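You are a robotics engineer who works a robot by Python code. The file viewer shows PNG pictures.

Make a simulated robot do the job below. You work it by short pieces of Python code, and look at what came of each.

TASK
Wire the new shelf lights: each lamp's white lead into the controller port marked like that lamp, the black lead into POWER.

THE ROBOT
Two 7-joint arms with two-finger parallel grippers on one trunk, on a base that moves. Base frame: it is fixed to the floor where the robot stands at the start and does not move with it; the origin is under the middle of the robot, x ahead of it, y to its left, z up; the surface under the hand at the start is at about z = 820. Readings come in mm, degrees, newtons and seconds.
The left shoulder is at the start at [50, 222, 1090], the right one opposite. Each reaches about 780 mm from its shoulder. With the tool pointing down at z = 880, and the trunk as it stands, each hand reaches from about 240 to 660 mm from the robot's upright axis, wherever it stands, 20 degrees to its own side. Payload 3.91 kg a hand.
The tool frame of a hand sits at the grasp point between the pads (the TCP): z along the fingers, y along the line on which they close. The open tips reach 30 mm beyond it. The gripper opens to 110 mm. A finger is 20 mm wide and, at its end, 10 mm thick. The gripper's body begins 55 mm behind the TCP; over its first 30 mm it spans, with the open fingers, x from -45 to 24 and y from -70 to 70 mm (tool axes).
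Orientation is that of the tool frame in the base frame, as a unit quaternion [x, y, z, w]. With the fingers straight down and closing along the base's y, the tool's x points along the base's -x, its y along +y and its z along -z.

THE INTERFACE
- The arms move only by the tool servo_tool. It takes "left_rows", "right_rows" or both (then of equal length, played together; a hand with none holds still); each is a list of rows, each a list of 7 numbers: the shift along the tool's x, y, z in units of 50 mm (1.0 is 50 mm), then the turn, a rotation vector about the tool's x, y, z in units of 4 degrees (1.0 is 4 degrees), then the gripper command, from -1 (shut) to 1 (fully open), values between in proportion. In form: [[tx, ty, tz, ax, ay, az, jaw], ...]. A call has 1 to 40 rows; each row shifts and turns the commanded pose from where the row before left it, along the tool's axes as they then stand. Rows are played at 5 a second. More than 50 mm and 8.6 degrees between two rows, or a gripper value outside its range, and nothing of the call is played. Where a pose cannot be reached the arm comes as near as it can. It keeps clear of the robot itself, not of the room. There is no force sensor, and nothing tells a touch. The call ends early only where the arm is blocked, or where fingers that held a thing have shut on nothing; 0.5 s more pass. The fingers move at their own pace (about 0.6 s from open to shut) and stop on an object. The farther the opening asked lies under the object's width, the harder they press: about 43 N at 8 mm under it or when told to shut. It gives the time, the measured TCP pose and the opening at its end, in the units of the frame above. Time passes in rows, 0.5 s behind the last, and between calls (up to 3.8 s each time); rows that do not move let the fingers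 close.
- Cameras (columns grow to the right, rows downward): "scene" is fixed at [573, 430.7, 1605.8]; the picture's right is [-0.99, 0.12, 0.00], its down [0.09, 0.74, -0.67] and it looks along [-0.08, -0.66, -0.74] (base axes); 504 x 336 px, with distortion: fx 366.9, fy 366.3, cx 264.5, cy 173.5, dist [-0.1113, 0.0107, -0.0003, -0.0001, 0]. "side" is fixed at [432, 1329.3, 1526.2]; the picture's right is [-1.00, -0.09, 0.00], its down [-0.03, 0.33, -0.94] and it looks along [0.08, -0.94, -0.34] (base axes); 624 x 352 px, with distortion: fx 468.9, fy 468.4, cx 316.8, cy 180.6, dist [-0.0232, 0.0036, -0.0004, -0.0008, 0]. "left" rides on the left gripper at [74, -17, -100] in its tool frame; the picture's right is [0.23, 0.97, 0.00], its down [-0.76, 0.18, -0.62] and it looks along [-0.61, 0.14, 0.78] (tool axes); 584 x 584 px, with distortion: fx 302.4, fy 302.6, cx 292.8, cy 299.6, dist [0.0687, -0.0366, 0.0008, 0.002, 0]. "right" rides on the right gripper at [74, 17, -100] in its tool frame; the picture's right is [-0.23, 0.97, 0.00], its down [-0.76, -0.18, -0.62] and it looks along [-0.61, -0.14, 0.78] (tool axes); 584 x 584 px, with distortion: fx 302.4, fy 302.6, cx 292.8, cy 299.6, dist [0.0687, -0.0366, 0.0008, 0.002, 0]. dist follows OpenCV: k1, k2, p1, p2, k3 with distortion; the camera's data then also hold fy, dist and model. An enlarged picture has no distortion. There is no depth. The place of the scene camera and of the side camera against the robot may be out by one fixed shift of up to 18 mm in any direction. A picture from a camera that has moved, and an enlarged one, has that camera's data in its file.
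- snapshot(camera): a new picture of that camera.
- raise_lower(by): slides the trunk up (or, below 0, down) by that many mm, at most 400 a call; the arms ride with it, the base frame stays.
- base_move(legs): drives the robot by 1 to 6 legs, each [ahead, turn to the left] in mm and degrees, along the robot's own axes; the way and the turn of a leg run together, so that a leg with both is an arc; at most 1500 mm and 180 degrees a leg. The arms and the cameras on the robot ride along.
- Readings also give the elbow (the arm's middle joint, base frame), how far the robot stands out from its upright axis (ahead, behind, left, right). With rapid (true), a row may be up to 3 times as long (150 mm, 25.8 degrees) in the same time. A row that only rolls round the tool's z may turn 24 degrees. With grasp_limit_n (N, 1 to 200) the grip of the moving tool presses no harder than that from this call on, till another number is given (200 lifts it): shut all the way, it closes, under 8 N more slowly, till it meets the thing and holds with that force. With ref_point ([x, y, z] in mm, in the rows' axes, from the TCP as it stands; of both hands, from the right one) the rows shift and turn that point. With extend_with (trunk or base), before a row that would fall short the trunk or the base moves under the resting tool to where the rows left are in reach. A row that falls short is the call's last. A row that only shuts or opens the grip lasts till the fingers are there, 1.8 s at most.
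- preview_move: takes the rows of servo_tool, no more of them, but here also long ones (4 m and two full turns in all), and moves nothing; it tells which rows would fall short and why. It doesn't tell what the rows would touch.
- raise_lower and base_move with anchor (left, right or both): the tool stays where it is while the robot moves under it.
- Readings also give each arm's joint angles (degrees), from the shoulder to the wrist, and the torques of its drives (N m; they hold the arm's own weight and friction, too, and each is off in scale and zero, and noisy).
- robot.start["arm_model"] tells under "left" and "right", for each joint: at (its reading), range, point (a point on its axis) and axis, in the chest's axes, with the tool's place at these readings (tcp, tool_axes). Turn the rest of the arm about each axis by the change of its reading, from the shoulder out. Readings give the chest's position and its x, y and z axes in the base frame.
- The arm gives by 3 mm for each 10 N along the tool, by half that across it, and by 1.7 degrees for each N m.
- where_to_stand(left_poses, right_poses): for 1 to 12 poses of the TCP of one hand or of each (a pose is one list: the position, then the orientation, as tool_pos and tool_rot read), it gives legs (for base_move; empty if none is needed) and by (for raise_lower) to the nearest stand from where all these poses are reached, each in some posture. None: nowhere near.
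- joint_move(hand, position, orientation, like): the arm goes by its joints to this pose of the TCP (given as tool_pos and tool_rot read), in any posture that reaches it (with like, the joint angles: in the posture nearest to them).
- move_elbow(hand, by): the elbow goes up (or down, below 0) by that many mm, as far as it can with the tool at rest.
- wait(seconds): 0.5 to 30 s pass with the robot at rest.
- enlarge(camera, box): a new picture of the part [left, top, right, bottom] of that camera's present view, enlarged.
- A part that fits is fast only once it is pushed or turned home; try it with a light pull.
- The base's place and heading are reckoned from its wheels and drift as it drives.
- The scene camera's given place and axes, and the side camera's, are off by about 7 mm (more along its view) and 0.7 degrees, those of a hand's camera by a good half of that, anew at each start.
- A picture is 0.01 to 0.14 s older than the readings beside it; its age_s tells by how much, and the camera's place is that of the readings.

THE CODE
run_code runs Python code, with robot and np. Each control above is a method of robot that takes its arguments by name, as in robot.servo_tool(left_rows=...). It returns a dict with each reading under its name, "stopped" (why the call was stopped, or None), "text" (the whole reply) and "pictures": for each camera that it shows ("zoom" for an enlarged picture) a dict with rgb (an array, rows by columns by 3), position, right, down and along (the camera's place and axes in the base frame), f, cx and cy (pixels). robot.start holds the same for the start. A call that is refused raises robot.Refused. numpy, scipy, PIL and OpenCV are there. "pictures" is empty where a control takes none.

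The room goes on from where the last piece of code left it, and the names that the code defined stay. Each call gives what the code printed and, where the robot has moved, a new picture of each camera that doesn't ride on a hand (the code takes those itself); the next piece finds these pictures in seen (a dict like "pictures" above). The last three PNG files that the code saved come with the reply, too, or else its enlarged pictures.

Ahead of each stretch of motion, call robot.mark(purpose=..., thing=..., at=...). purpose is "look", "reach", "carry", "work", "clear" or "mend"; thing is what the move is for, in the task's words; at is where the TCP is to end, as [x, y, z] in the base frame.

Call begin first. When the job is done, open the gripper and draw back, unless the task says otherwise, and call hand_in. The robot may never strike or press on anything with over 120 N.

Request:
begin()

```text
The code runs in /workdir/runs/start0.
t: 0.0
left_tool_pos: [461.5, 84.0, 1124.6]
left_tool_rot: [0.0, 1.0, 0.001, 0.001]
left_width: 110.1
left_joint angles: [113.6, 20.1, -81.9, 75.0, -71.7, 110.7, -120.1]
left_joint torques: [11.82, 0.36, 4.98, -1.32, -0.05, -0.05, -0.02]
left_elbow: [310.5, 304.9, 1207.3]
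right_tool_pos: [364.9, -330.7, 1111.1]
right_tool_rot: [-0.001, 1.0, -0.001, 0.0]
right_width: 109.7
right_joint angles: [-10.4, 128.5, 27.3, 103.2, -50.1, 92.7, -152.8]
right_joint torques: [6.42, 7.22, 4.28, -2.41, 0.04, 0.03, 0.0]
right_elbow: [104.4, -448.6, 1275.4]
trunk travel left (down, up): [-332.0, 151.0]
robot x, y, heading: [-3.8, -1.4, 0.2]
stands out: [508.0, 293.0, 372.0, 523.0]
chest position: [-0.2, 0.0, 1089.5]
chest axes: [[1.0, 0.0, 0.0], [0.0, 1.0, 0.0], [0.0, 0.0, 1.0]]
at 0 s; pictures: scene, side
```

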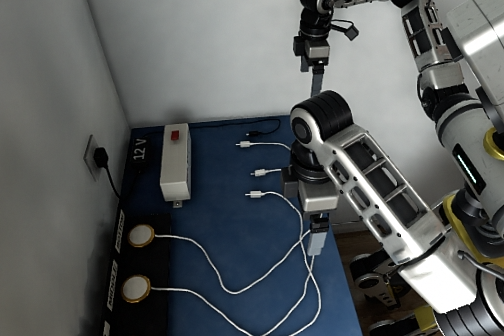

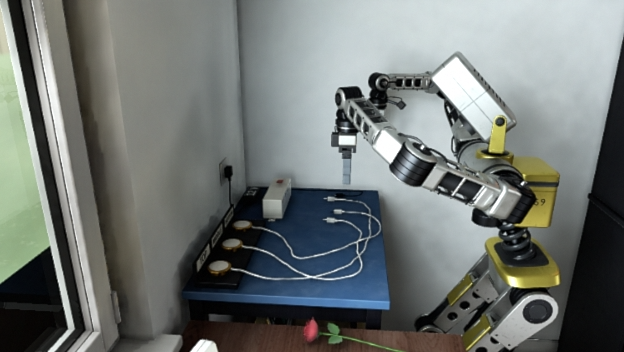

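```python
from PIL import Image
import json
def save(p,name): Image.fromarray(p['rgb']).save(name)
print(robot.start.keys())
print(robot.start['arm_model'])
L=robot.snapshot(camera='left'); R=robot.snapshot(camera='right')
print(L['text'])
pl=L['pictures']['left']; pr=R['pictures']['right']
print({k:v for k,v in pl.items() if k!='rgb'})
save(pl,'l.png'); save(pr,'r.png')
z=robot.enlarge(camera='scene',box=[90,100,350,336]); save(z['pictures']['zoom'],'z.png')
print({k:v for k,v in z['pictures']['zoom'].items() if k!='rgb'}, z['pictures']['zoom']['rgb'].shape)
```

```text
dict_keys(['stopped', 'text', 't', 'left_tool_pos', 'left_tool_rot', 'left_width', 'left_joint angles', 'left_joint torques', 'left_elbow', 'right_tool_pos', 'right_tool_rot', 'right_width', 'right_joint angles', 'right_joint torques', 'right_elbow', 'trunk travel left (down, up)', 'robot x, y, heading', 'stands out', 'chest position', 'chest axes', 'pictures', 'arm_model'])
{'left': {'at': [113.59, 20.08, -81.86, 75.02, -71.73, 110.69, -120.07], 'range': [[-66.0, 170.0], [-23.0, 147.0], [-147.0, 147.0], [2.0, 144.0], [-164.0, 164.0], [-115.0, 115.0], [-172.0, 172.0]], 'point': [[50.0, 157.8, 0.0], [50.0, 222.2, 0.0], [126.8, 252.9, 33.6], [311.3, 305.8, 117.2], [369.8, 242.7, 155.7], [461.6, 84.2, 224.9], [461.6, 84.2, 169.9]], 'axis': [[0.0, -1.0, 0.0], [-0.4001, 0.0, 0.9165], [-0.8607, -0.3433, -0.3758], [0.4406, -0.1329, -0.8878], [-0.4687, 0.8094, -0.3538], [0.8651, 0.5015, 0.0011], [-0.0012, -0.0001, 1.0]], 'slides': [False, False, False, False, False, False, False], 'tcp': [461.8, 84.2, 34.9], 'tool_axes': [[-1.0, -0.0005, -0.0012], [-0.0005, 1.0, 0.0001], [0.0012, 0.0001, -1.0]]}, 'right': {'at': [-10.44, 128.55, 27.32, 103.17, -50.09, 92.7, -152.8], 'range': [[-66.0, 170.0], [-23.0, 147.0], [-147.0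, 147.0], [2.0, 144.0], [-164.0, 164.0], [-115.0, 115.0], [-172.0, 172.0]], 'point': [[50.0, -157.8, 0.0], [50.0, -222.2, 0.0], [60.1, -292.1, 54.7], [102.4, -449.3, 186.2], [190.7, -421.1, 203.4], [364.7, -331.7, 212.7], [364.7, -331.6, 157.7]], 'axis': [[0.0, -1.0, 0.0], [-0.9835, 0.0, 0.1811], [0.1129, -0.7821, 0.6129], [-0.3254, 0.5537, 0.7665], [0.8884, 0.4567, 0.0473], [-0.4572, 0.8894, 0.0004], [0.0, 0.0005, -1.0]], 'slides': [False, False, False, False, False, False, False], 'tcp': [364.7, -331.6, 22.7], 'tool_axes': [[-1.0, -0.0002, 0.0], [-0.0002, 1.0, 0.0005], [0.0, 0.0005, -1.0]]}}
taken
{'position': array([ 388. ,   66.5, 1224.8]), 'right': array([-2.288e-01,  9.734e-01, -2.000e-04]), 'down': array([0.7601, 0.1788, 0.6247]), 'along': array([ 0.6081,  0.1428, -0.7809]), 'f': 302.4, 'cx': 292.8, 'cy': 299.6, 'fy': 302.6, 'dist': array([ 0.0687, -0.0366,  0.0008,  0.002 ,  0.    ]), 'model': 'radial', 'age_s': 0.051}
{'position': array([ 573. ,  430.7, 1605.8]), 'right': array([-0.9926,  0.1215,  0.    ]), 'down': array([ 0.0902,  0.737 , -0.6699]), 'along': array([-0.0814, -0.6649, -0.7425]), 'f': 492.2, 'cx': 316.0, 'cy': 101.7, 'age_s': 0.049} (332, 504, 3)
at 0 s; pictures: l.png, r.png, z.png
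```

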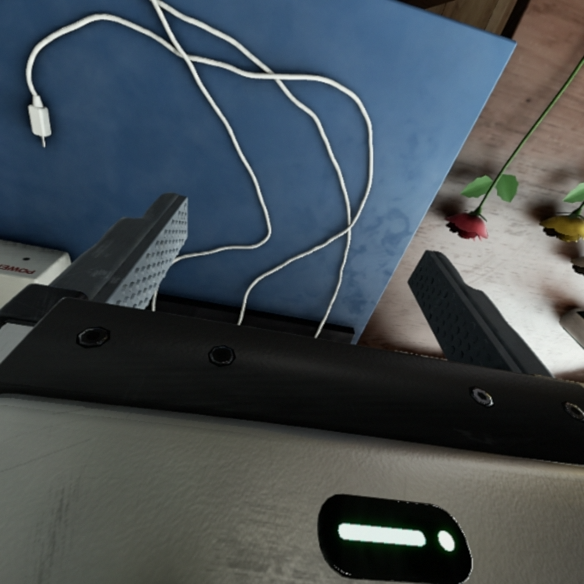

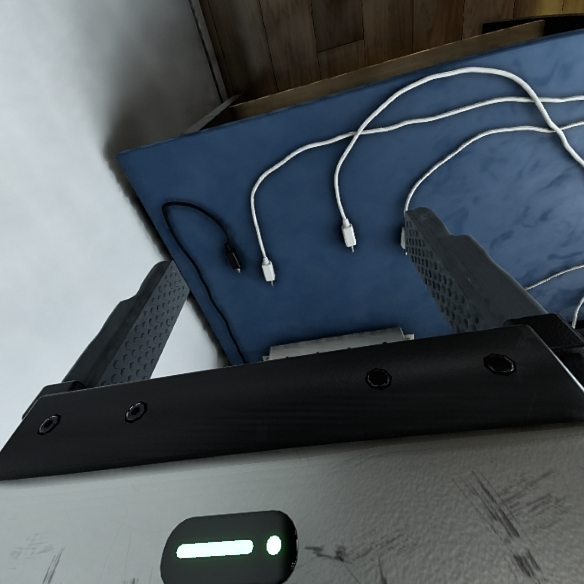

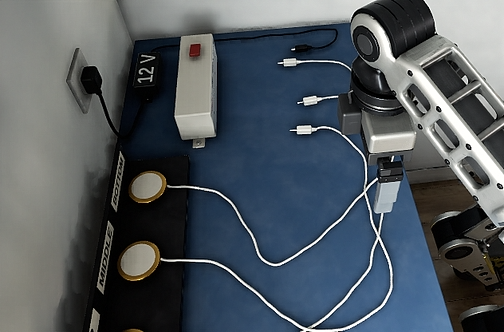

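```python
def zoom(cam,box,name=None,scale=1):
    z=robot.enlarge(camera=cam,box=box)['pictures']['zoom']
    if name:
        im=Image.fromarray(z['rgb'])
        if scale!=1: im=im.resize((int(im.width*scale),int(im.height*scale)),Image.LANCZOS)
        im.save(name)
    return z
z1=zoom('side',[180,170,400,310],'a.png',2)
z2=zoom('scene',[140,110,300,216],'b.png',2)
z3=zoom('side',[185,195,285,295],'c.png',2)
for z in (z1,z2,z3): print({k:v for k,v in z.items() if k!='rgb'}, z['rgb'].shape)
```

```text
{'position': array([ 432. , 1329.3, 1526.2]), 'right': array([-0.9963, -0.0857,  0.    ]), 'down': array([-0.0288,  0.3349, -0.9418]), 'along': array([ 0.0807, -0.9384, -0.3361]), 'f': 1167.4, 'cx': 378.8, 'cy': 26.4, 'age_s': 0.069} (350, 624, 3)
{'position': array([ 573. ,  430.7, 1605.8]), 'right': array([-0.9926,  0.1215,  0.    ]), 'down': array([ 0.0902,  0.737 , -0.6699]), 'along': array([-0.0814, -0.6649, -0.7425]), 'f': 1128.7, 'cx': 391.7, 'cy': 198.7, 'age_s': 0.049} (332, 504, 3)
{'position': array([ 432. , 1329.3, 1526.2]), 'right': array([-0.9963, -0.0857,  0.    ]), 'down': array([-0.0288,  0.3349, -0.9418]), 'along': array([ 0.0807, -0.9384, -0.3361]), 'f': 1634.7, 'cx': 597.7, 'cy': -50.3, 'age_s': 0.069} (350, 624, 3)
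at 0 s; pictures: a.png, b.png, c.png
```

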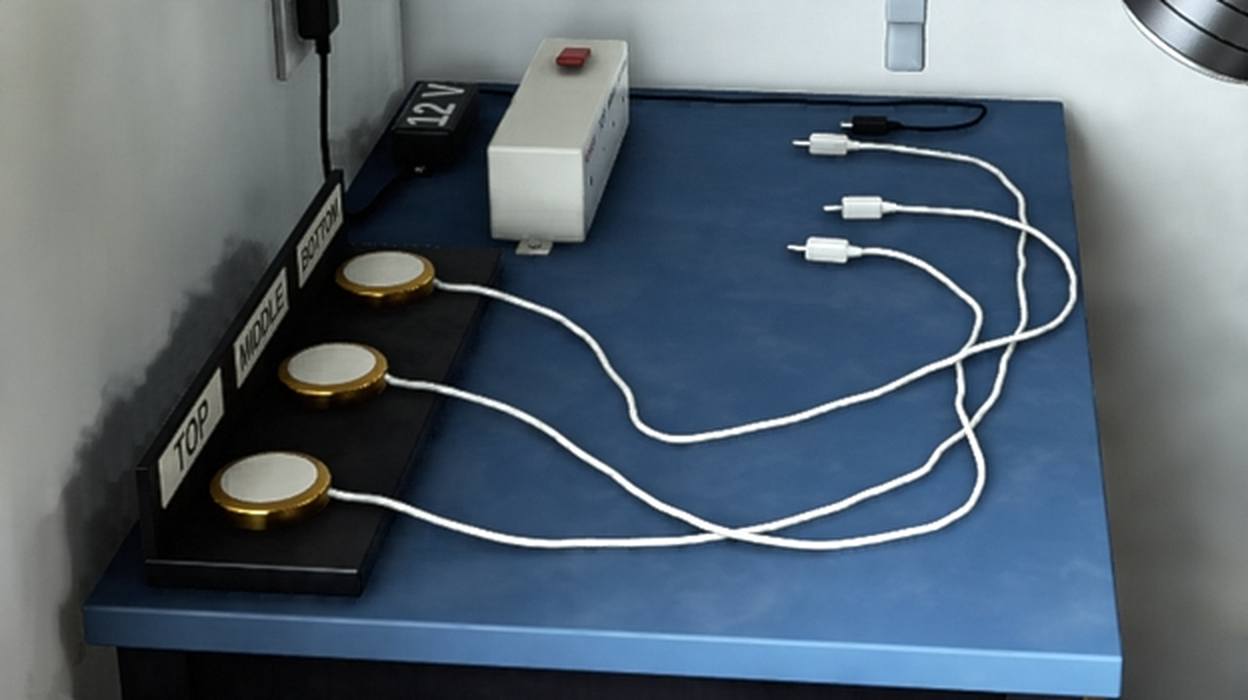

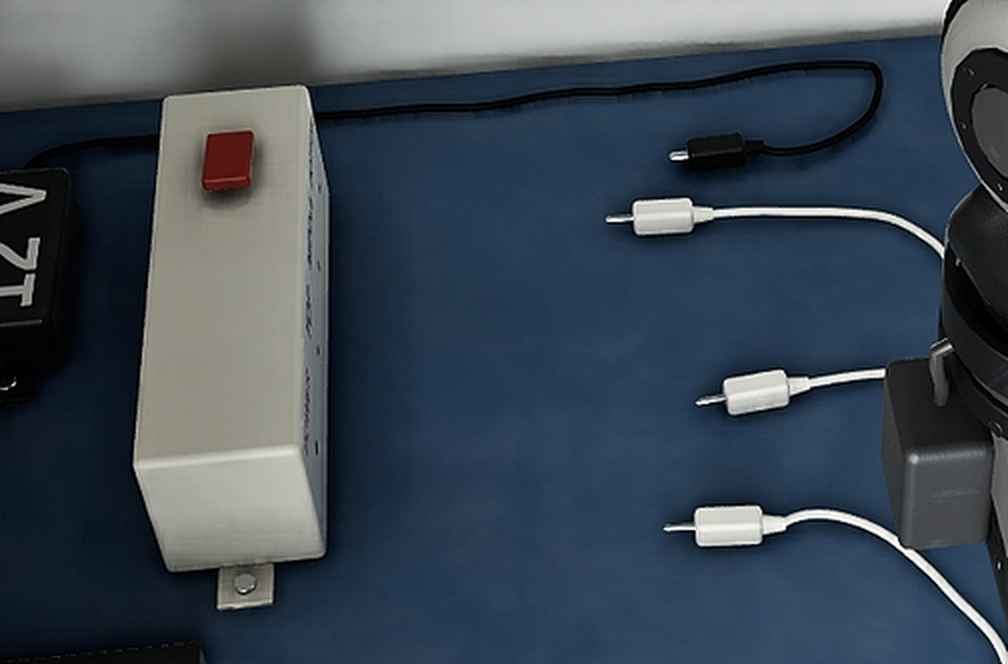

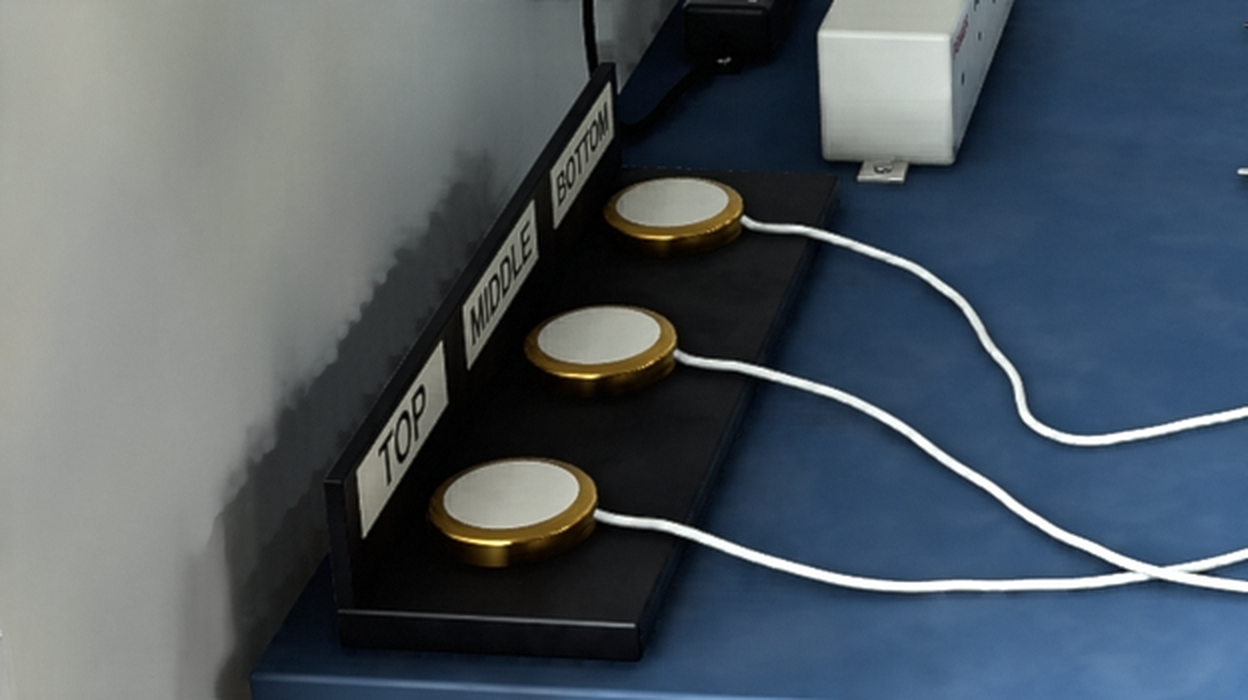

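```python
za=zoom('left',[120,0,400,280],'a.png',1.5)
zb=zoom('right',[320,40,584,240],'b.png',1.5)
zc=zoom('side',[330,195,400,275],'c.png',1.5)
```

```text
at 0 s; pictures: a.png, b.png, c.png
```

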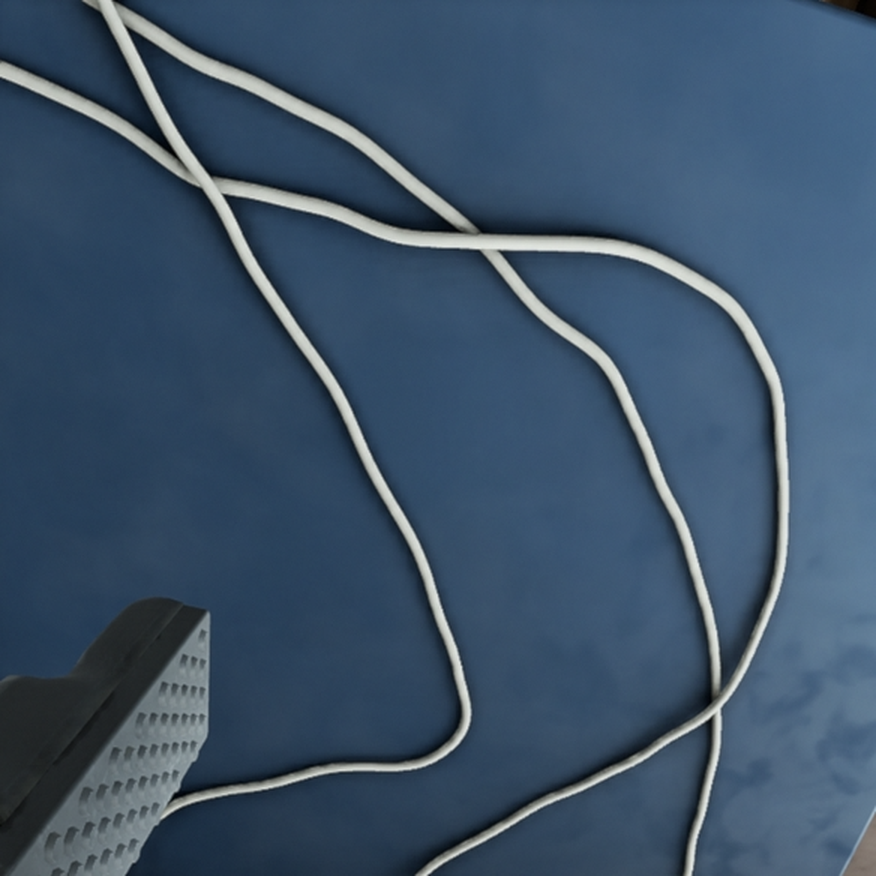

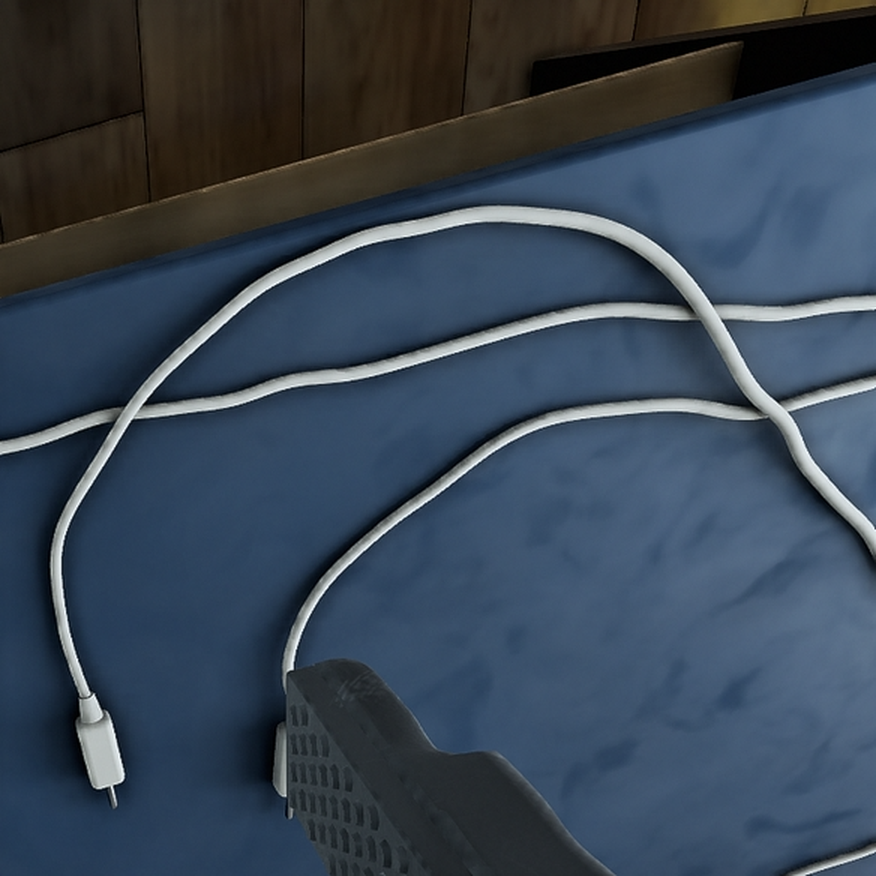

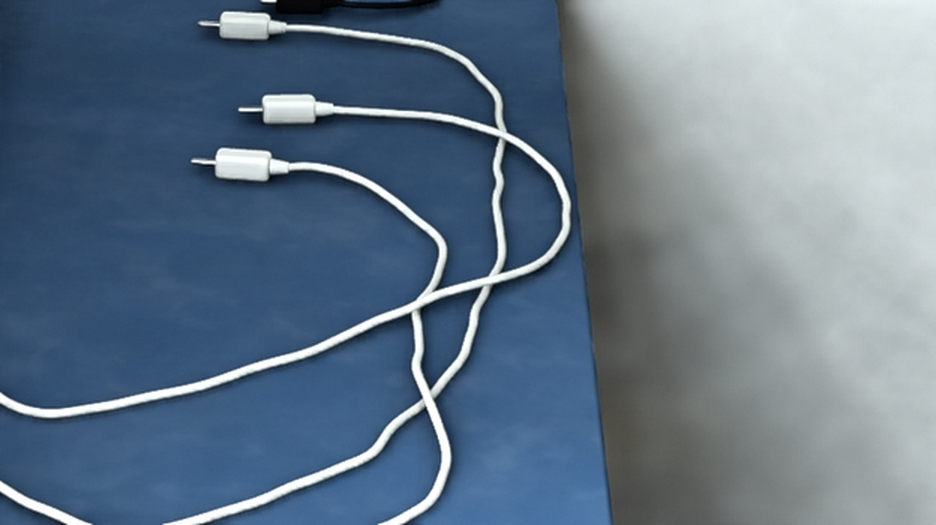

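```python
import cv2
from scipy.spatial.transform import Rotation as Rot
def ray(p,u,v):
    f=p['f']; fy=p.get('fy',f)
    if 'dist' in p:
        K=np.array([[f,0,p['cx']],[0,fy,p['cy']],[0,0,1]])
        x,y=cv2.undistortPoints(np.array([[[u,v]]],float),K,np.array(p['dist'],float))[0,0]
    else: x,y=(u-p['cx'])/f,(v-p['cy'])/fy
    d=p['along']+x*p['right']+y*p['down']
    return np.array(p['position'],float), d/np.linalg.norm(d)
def onz(p,u,v,z):
    o,d=ray(p,u,v); return o+d*(z-o[2])/d[2]
def proj(p,X):
    X=np.array(X,float)-p['position']; x,y=X@p['right']/(X@p['along']),X@p['down']/(X@p['along'])
    if 'dist' in p:
        k1,k2,p1,p2,k3=p['dist']; r2=x*x+y*y; c=1+k1*r2+k2*r2*r2+k3*r2**3
        x,y=x*c+2*p1*x*y+p2*(r2+2*x*x), y*c+p1*(r2+2*y*y)+2*p2*x*y
    return np.array([p['cx']+p['f']*x,p['cy']+p.get('fy',p['f'])*y])
def tri(rays):
    A=np.zeros((3,3)); b=np.zeros(3)
    for o,d in rays:
        M=np.eye(3)-np.outer(d,d); A+=M; b+=M@o
    X=np.linalg.solve(A,b)
    return X,[float(np.linalg.norm(np.cross(X-o,d))) for o,d in rays]
np.set_printoptions(precision=2,suppress=True)
zs=zoom('scene',[225,122,285,206],'a.png',2)
zr=zoom('right',[215,175,375,335],'b.png',1.5)
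zl=zoom('left',[0,80,200,280],'c.png',1.5)
# coarse triangulation from the former pictures (2x scale)
pts={'Mtip':((788,248),(664,528)),'Btip':((824,208),(696,403)),'Ttip':((794,143),(606,219)),'Ktip':((842,124),(670,156)),
'c_top_front_near':((584,150),(302,447)),'c_top_back_near':((488,148),(135,462)),'c_bot_front_near':((585,240),(326,556)),'c_top_front_far':((627,41),(306,86)),'c_top_back_far':((543,39),(164,96)),'port1':((591,181),(316,447))}
for k,(a,b) in pts.items():
    X,e=tri([ray(z1,a[0]/2-.25,a[1]/2-.25),ray(z2,b[0]/2-.25,b[1]/2-.25)]); print(k,X,np.round(e,1))
```

```text
Mtip [ 545.6  -192.32  833.24] [4.2 4.2]
Btip [ 524.36 -263.21  834.33] [4.6 4.6]
Ttip [ 556.39 -391.14  834.12] [5.1 5.1]
Ktip [ 520.59 -433.25  834.84] [5.4 5.4]
c_top_front_near [ 691.82 -196.4   902.78] [4.2 4.2]
c_top_back_near [ 760.38 -196.86  902.03] [3.4 3.4]
c_bot_front_near [ 692.32 -193.45  834.04] [4.1 4.1]
c_top_front_far [ 693.46 -424.31  905.13] [4.9 4.9]
c_top_back_far [ 761.03 -424.81  904.98] [4.2 4.2]
port1 [ 692.59 -229.29  865.07] [4. 4.]
at 0 s; pictures: a.png, b.png, c.png
```

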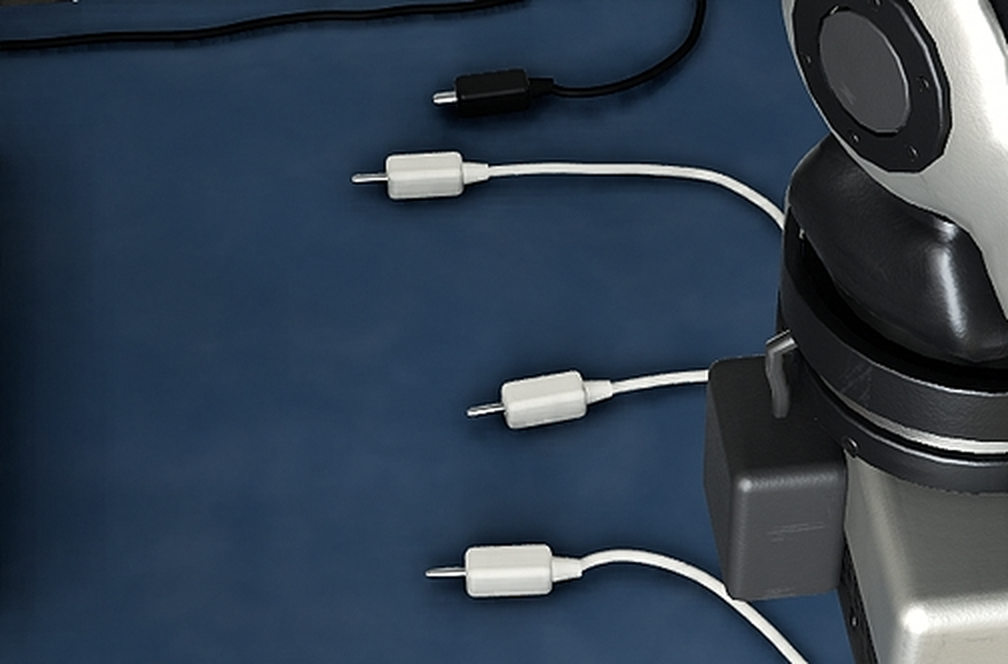

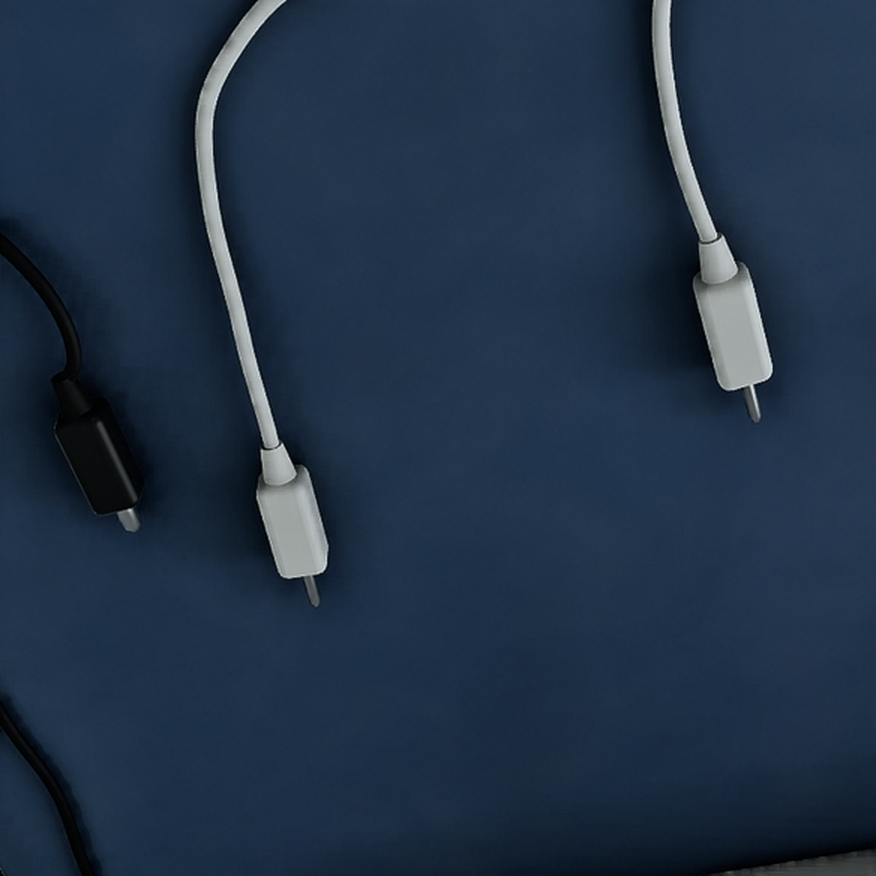

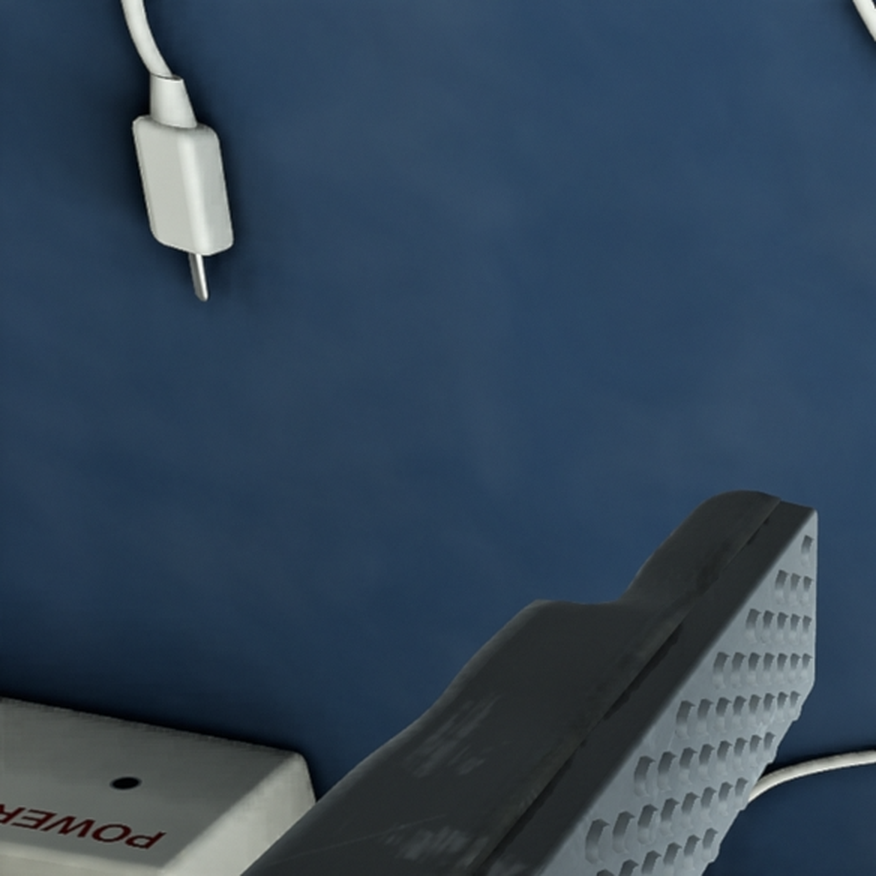

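```python
S=robot.start['pictures']
def U(p,s): return (p[0]+.5)/s-.5,(p[1]+.5)/s-.5
print('table corners (right cam)',onz(pr,118,154,820),onz(pr,583,37,820),onz(pr,232,362,820))
print('left cam',onz(pl,516,42,820),onz(pl,400,2,820))
print('skirting floor',onz(pr,213,5,0),onz(pr,230,95,0))
for z in (820,828,835):
    print(z,'M tip L',onz(zl,*U((203,299),1.5),z),'B tip',onz(zr,*U((757,420),1.5),z),'T tip',onz(zr,*U((316,605),1.5),z),'K',onz(zr,*U((133,529),1.5),z),'M R',onz(zb,*U((289,816),1.5),z))
print(tri([ray(zl,*U((203,299),1.5)),ray(zb,*U((289,816),1.5))]))
for z in (850,855,860,865): print(onz(zl,*U((126,783),1.5),z))
def Rtool(tilt=0,yaw=0,roll=0):
    R0=np.array([[-1,0,0],[0,1,0],[0,0,-1.]])
    return Rot.from_euler('z',yaw,degrees=True).as_matrix()@Rot.from_euler('x',roll,degrees=True).as_matrix()@Rot.from_euler('y',-tilt,degrees=True).as_matrix()@R0
def Q(R): return Rot.from_matrix(R).as_quat().tolist()
for tilt in (0,10,20,30,40):
    q=Q(Rtool(tilt))
    poses=[[680,-229,880]+q,[680,-390,880]+q,[520,-190,850]+q,[490,-435,850]+q]
    r=robot.where_to_stand(right_poses=poses); print(tilt,r['text'])
zz=zoom('side',[360,200,624,352],'a.png',1.5)
zz=zoom('scene',[300,180,504,336],'b.png',1.5)
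zz=zoom('right',[180,0,584,200],'c.png',1.5)
```

```text
table corners (right cam) [ 334.24 -536.54  820.  ] [341.21 -38.26 820.  ] [ 720.92 -538.07  820.  ]
left cam [330.85 281.62 820.  ] [330.62 156.09 820.  ]
skirting floor [ 138.67 -512.85    0.  ] [ 348.58 -540.15    0.  ]
820 M tip L [ 543.35 -203.44  820.  ] B tip [ 528.21 -279.01  820.  ] T tip [ 560.37 -410.44  820.  ] K [ 523.26 -453.45  820.  ] M R [ 549.92 -205.15  820.  ]
828 M tip L [ 540.28 -198.11  828.  ] B tip [ 523.36 -279.74  828.  ] T tip [ 554.86 -408.48  828.  ] K [ 518.51 -450.62  828.  ] M R [ 544.63 -207.38  828.  ]
835 M tip L [ 537.59 -193.44  835.  ] B tip [ 519.11 -280.37  835.  ] T tip [ 550.04 -406.77  835.  ] K [ 514.35 -448.14  835.  ] M R [ 539.99 -209.33  835.  ]
(array([ 546.26, -204.91,  820.34]), [2.9652545928891154, 2.9652545928892358])
[ 694.07 -244.91  850.  ]
[ 689.99 -240.76  855.  ]
[ 685.9 -236.6  860. ]
[ 681.82 -232.45  865.  ]
0 legs: [[0.0, -90.0], [225.0, 0.0], [0.0, 150.0]]
by: 0.0
10 legs: [[0.0, -90.0], [150.0, 0.0], [0.0, 150.0]]
by: 0.0
20 legs: [[0.0, -90.0], [75.0, 0.0], [0.0, 120.0]]
by: 0.0
30 legs: [[0.0, -90.0], [75.0, 0.0], [0.0, 120.0]]
by: 0.0
40 legs: [[0.0, -90.0], [75.0, 0.0], [0.0, 105.0]]
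by: 0.0
at 0 s; pictures: scene, side, a.png, b.png, c.png
```

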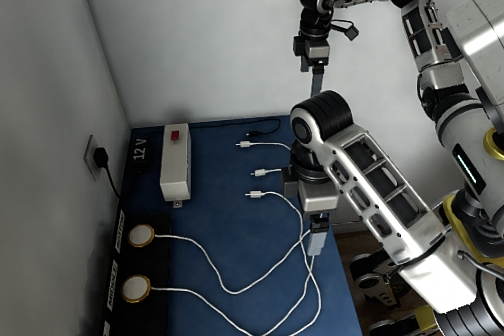

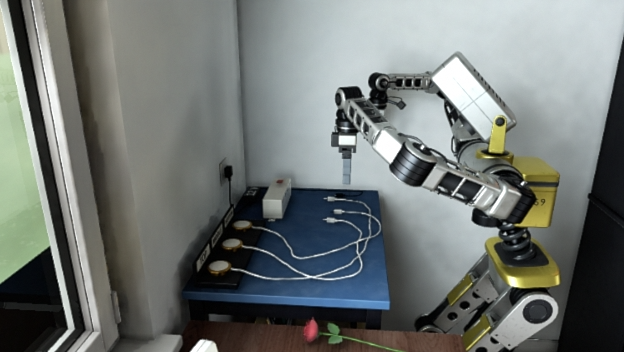

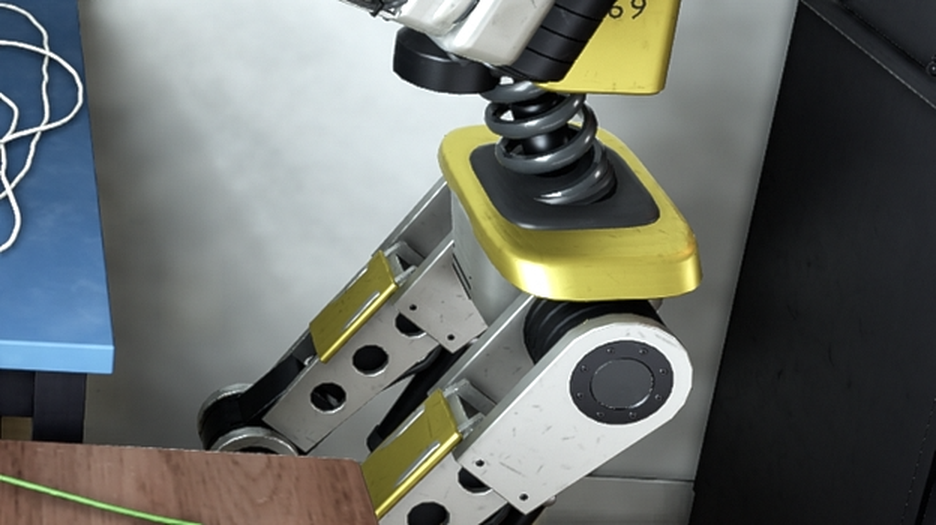

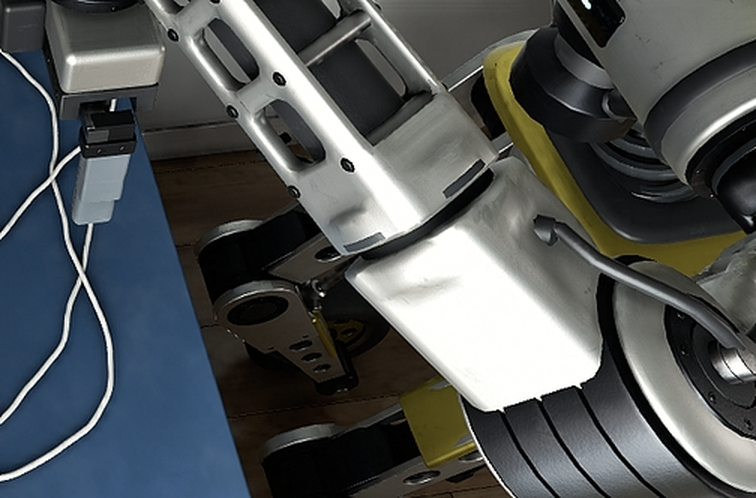

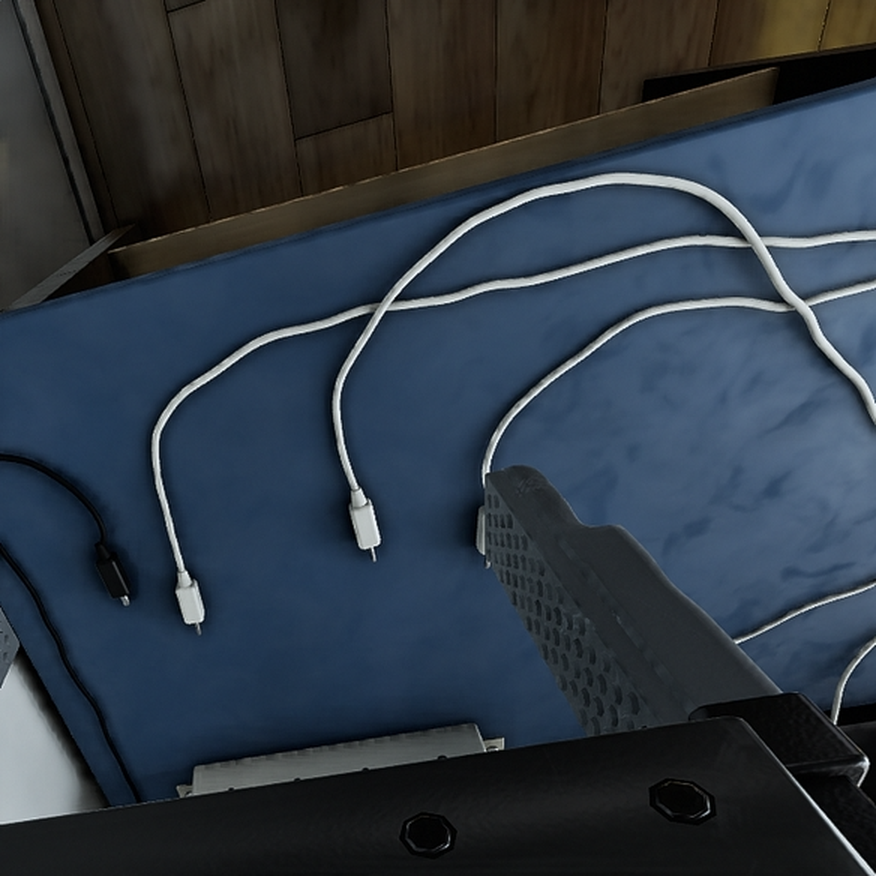

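```python
from scipy.optimize import least_squares
AM=robot.start['arm_model']['right']
chest=np.array(robot.start['chest position'])
def fk(q,chest=chest):
    R=np.eye(3); t=np.zeros(3); P=[]
    for i in range(7):
        a=np.array(AM['axis'][i]); a=a/np.linalg.norm(a); p=np.array(AM['point'][i])
        P.append(R@p+t+chest)
        Ri=Rot.from_rotvec(a*np.radians(q[i]-AM['at'][i])).as_matrix()
        t=t+R@(p-Ri@p); R=R@Ri
    return R@np.array(AM['tcp'])+t+chest, R@np.array(AM['tool_axes']).T, P
def swivel(P):
    s,e,w=P[1],P[3],P[5]; n=(w-s)/np.linalg.norm(w-s)
    up=np.array([0,0,1.])-n*n[2]; up/=np.linalg.norm(up); out=np.cross(n,up)
    return np.degrees(np.arctan2((e-s)@out,(e-s)@up))
rng=np.array(AM['range'])
def ik(p,R,sw,q0):
    def f(q):
        pp,RR,P=fk(q)
        return np.r_[pp-p,200*Rot.from_matrix(R.T@RR).as_rotvec(),(swivel(P)-sw)*.5]
    r=least_squares(f,np.clip(q0,rng[:,0]+.01,rng[:,1]-.01),bounds=(rng[:,0],rng[:,1])); return r.x,np.linalg.norm(r.fun)
q0=np.array(AM['at']); print(swivel(fk(q0)[2]))
for name,g,yaw in (('K',[495,-454,828],10),('B',[497,-287,828],15),('M',[515,-207,828],7),('p1',[676,-241,855],0),('p4',[676,-400,855],0)):
    R=Rtool(28,yaw); p=np.array(g)-R[:,2]*26
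    q=q0
    for sw in (20,40,65,90,120,150):
        q,e=ik(p,R,sw,q); P=fk(q)[2]; print(name,sw,np.round(q),round(e,1),np.round(P[3]),np.round(P[5]))
def pose(r): return np.array(r['right_tool_pos']),Rot.from_quat(r['right_tool_rot']).as_matrix()
def row(p0,R0,p1,R1,jaw):
    return list(R0.T@(p1-p0)/50)+list(np.degrees(Rot.from_matrix(R0.T@R1).as_rotvec())/4)+[jaw]
p0,R0=pose(robot.start)
for tilt in (20,25,30):
    R=Rtool(tilt); p=np.array([678,-400,855])-R[:,2]*26
    print(tilt,robot.preview_move(right_rows=[[float(x) for x in row(p0,R0,p,R,0)]])['text'])
```

```text
65.43642665631664
K 20 [ -40.  122.    3.   97.  -73.   21. -172.] 17.7 [ 166. -475. 1197.] [ 390. -457. 1016.]
K 40 [ -41.  115.   10.   96.  -78.   27. -172.] 11.6 [ 151. -490. 1174.] [ 391. -460. 1017.]
K 65 [ -52.  105.   30.   95.  -87.   38. -172.] 6.9 [ 130. -507. 1130.] [ 393. -464. 1018.]
K 90 [ -66.  101.   49.   95.  -92.   44. -172.] 10.4 [ 121. -511. 1107.] [ 392. -464. 1019.]
K 120 [ -66.  101.   49.   95.  -92.   44. -172.] 23.8 [ 119. -512. 1106.] [ 391. -464. 1020.]
K 150 [ -66.  100.   49.   96.  -92.   45. -172.] 38.3 [ 117. -512. 1105.] [ 389. -464. 1021.]
B 20 [ -45.  147.    6.  110. -100.    9. -122.] 3.9 [ 242. -383. 1251.] [ 399. -314. 1019.]
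B 40 [ -48.  137.   15.  110. -100.   19. -130.] 0.0 [ 227. -420. 1225.] [ 399. -313. 1019.]
B 65 [ -63.  119.   42.  110. -106.   40. -139.] 0.0 [ 197. -475. 1147.] [ 399. -313. 1019.]
B 90 [ -66.  118.   46.  110. -106.   42. -140.] 11.2 [ 193. -479. 1138.] [ 398. -314. 1020.]
B 120 [ -66.  117.   47.  111. -106.   42. -140.] 26.1 [ 191. -480. 1137.] [ 397. -315. 1021.]
B 150 [ -66.  117.   47.  111. -106.   43. -141.] 41.0 [ 190. -481. 1137.] [ 396. -315. 1022.]
M 20 [ -56.  147.   29.  110. -110.   31. -102.] 11.5 [ 271. -376. 1216.] [ 414. -221. 1019.]
M 40 [ -57.  147.   29.  109. -110.   32. -102.] 1.6 [ 272. -376. 1215.] [ 414. -220. 1019.]
M 65 [ -66.  137.   45.  109. -113.   44. -110.] 3.2 [ 263. -415. 1169.] [ 414. -220. 1019.]
M 90 [ -66.  137.   45.  110. -112.   44. -110.] 15.6 [ 262. -416. 1168.] [ 414. -220. 1020.]
M 120 [ -66.  136.   45.  110. -112.   44. -111.] 30.5 [ 260. -418. 1168.] [ 413. -221. 1022.]
M 150 [ -66.  136.   46.  110. -112.   44. -111.] 45.3 [ 259. -420. 1167.] [ 412. -222. 1024.]
p1 20 [ -66.  147.   40.   78.  -81.   32. -138.] 47.6 [ 290. -374. 1180.] [ 528. -268. 1054.]
p1 40 [ -66.  147.   40.   78.  -81.   33. -138.] 45.5 [ 290. -374. 1180.] [ 528. -268. 1054.]
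p1 65 [ -66.  147.   40.   78.  -81.   33. -138.] 45.9 [ 290. -373. 1180.] [ 528. -267. 1055.]
p1 90 [ -66.  147.   41.   78.  -81.   33. -137.] 49.5 [ 290. -373. 1180.] [ 528. -266. 1056.]
p1 120 [ -66.  147.   41.   78.  -82.   34. -137.] 57.2 [ 290. -373. 1180.] [ 528. -265. 1057.]
p1 150 [ -66.  147.   41.   78.  -82.   34. -137.] 67.4 [ 290. -373. 1180.] [ 528. -264. 1058.]
p4 20 [ -66.  147.   23.   61.  -47.   29. -172.] 26.1 [ 289. -378. 1176.] [ 548. -386. 1048.]
p4 40 [ -66.  147.   23.   61.  -47.   30. -172.] 25.3 [ 289. -378. 1176.] [ 548. -385. 1048.]
p4 65 [ -66.  147.   23.   60.  -47.   30. -172.] 29.4 [ 289. -378. 1176.] [ 549. -385. 1049.]
p4 90 [ -66.  146.   25.   61.  -49.   31. -172.] 37.3 [ 287. -382. 1175.] [ 547. -387. 1051.]
p4 120 [ -66.  145.   27.   61.  -51.   31. -172.] 49.1 [ 283. -387. 1174.] [ 545. -389. 1053.]
p4 150 [ -66.  143.   28.   62.  -52.   32. -172.] 62.0 [ 280. -392. 1173.] [ 544. -391. 1054.]
20 right hand would fall short: row 1 (row 1: joint 1, 7 at its end (1 is at the shoulder); short by 79.0 mm and 4.0 degrees; another posture of the arm reaches the last pose; with extend_with the robot looks for a place from which the rows are in reach)
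25 right hand would fall short: row 1 (row 1: joint 1, 7 at its end (1 is at the shoulder); short by 61.0 mm and 4.0 degrees; another posture of the arm reaches the last pose; with extend_with the robot looks for a place from which the rows are in reach)
30 right hand would fall short: row 1 (row 1: joint 1, 7 at its end (1 is at the shoulder); short by 41.0 mm and 3.0 degrees; another posture of the arm reaches the last pose; with extend_with the robot looks for a place from which the rows are in reach)
at 0 s; pictures: scene, side
```

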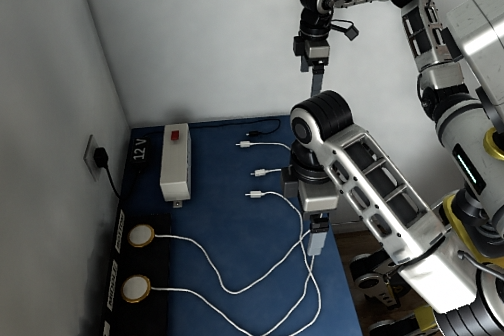

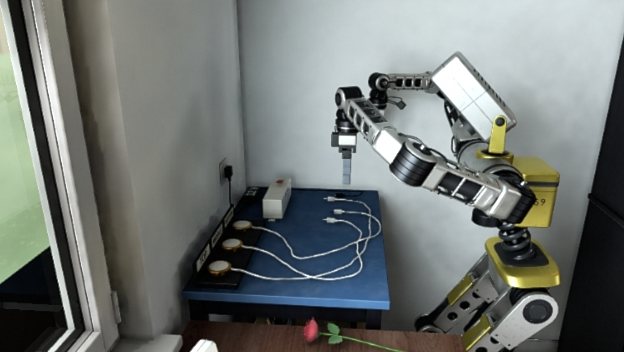

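```python
print('skirting floor',onz(zz,*U((50,0),1.5),0),onz(zz,*U((108,232),1.5),0))
for z in (60,80,100): print('skirting top',onz(zz,*U((28,0),1.5),z),onz(zz,*U((93,240),1.5),z))
for z in (200,300,400,500): print('box edge',onz(zz,*U((108,250),1.5),z),onz(zz,*U((776,68),1.5),z),onz(zz,*U((135,225),1.5),z),onz(zz,*U((645,82),1.5),z))
za=zoom('side',[360,200,624,352]); zb2=zoom('scene',[300,180,504,336])
print('knee R inner disc',tri([ray(za,*U((252,450),1.5)),ray(zb2,*U((252,310),1.5))]))
print('knee R outer top',tri([ray(za,*U((238,385),1.5)),ray(zb2,*U((238,221),1.5))]))
print('wall corner', onz(z1,*U((403,110),2),820), onz(S['scene'],130,128,820))
a=zoom('side',[150,270,480,352],'a.png',2)
b=zoom('left',[340,0,584,300],'b.png',1.5)
c=zoom('right',[0,0,300,400],'c.png',1.5)
im=(255*(a['rgb']/255.)**.55).astype(np.uint8); Image.fromarray(im).resize((1248,700),Image.LANCZOS).save('a.png')
```

```text
skirting floor [  96.41 -527.75    0.  ] [ 353.54 -543.47    0.  ]
skirting top [  99.82 -543.74   60.  ] [ 354.75 -557.19   60.  ]
skirting top [ 103.13 -539.76   80.  ] [ 353.63 -552.98   80.  ]
skirting top [ 106.43 -535.78  100.  ] [ 352.51 -548.77  100.  ]
box edge [ 361.77 -512.66  200.  ] [367.58 291.45 200.  ] [ 343.82 -469.37  200.  ] [346.37 147.62 200.  ]
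box edge [ 354.7  -493.09  300.  ] [359.93 231.57 300.  ] [ 338.53 -454.08  300.  ] [340.82 101.95 300.  ]
box edge [ 347.63 -473.52  400.  ] [352.29 171.7  400.  ] [ 333.23 -438.79  400.  ] [335.27  56.29 400.  ]
box edge [ 340.55 -453.96  500.  ] [344.64 111.82 500.  ] [ 327.93 -423.5   500.  ] [329.72  10.62 500.  ]
knee R inner disc (array([163.74, -52.42, 480.7 ]), [9.484539248062164, 9.48453924806201])
knee R outer top (array([ 157.58, -154.56,  489.89]), [1.5603368191766225, 1.5603368191766491])
wall corner [ 887.48 -475.16  820.  ] [ 904.21 -528.75  820.  ]
at 0 s; pictures: b.png, c.png, a.png
```

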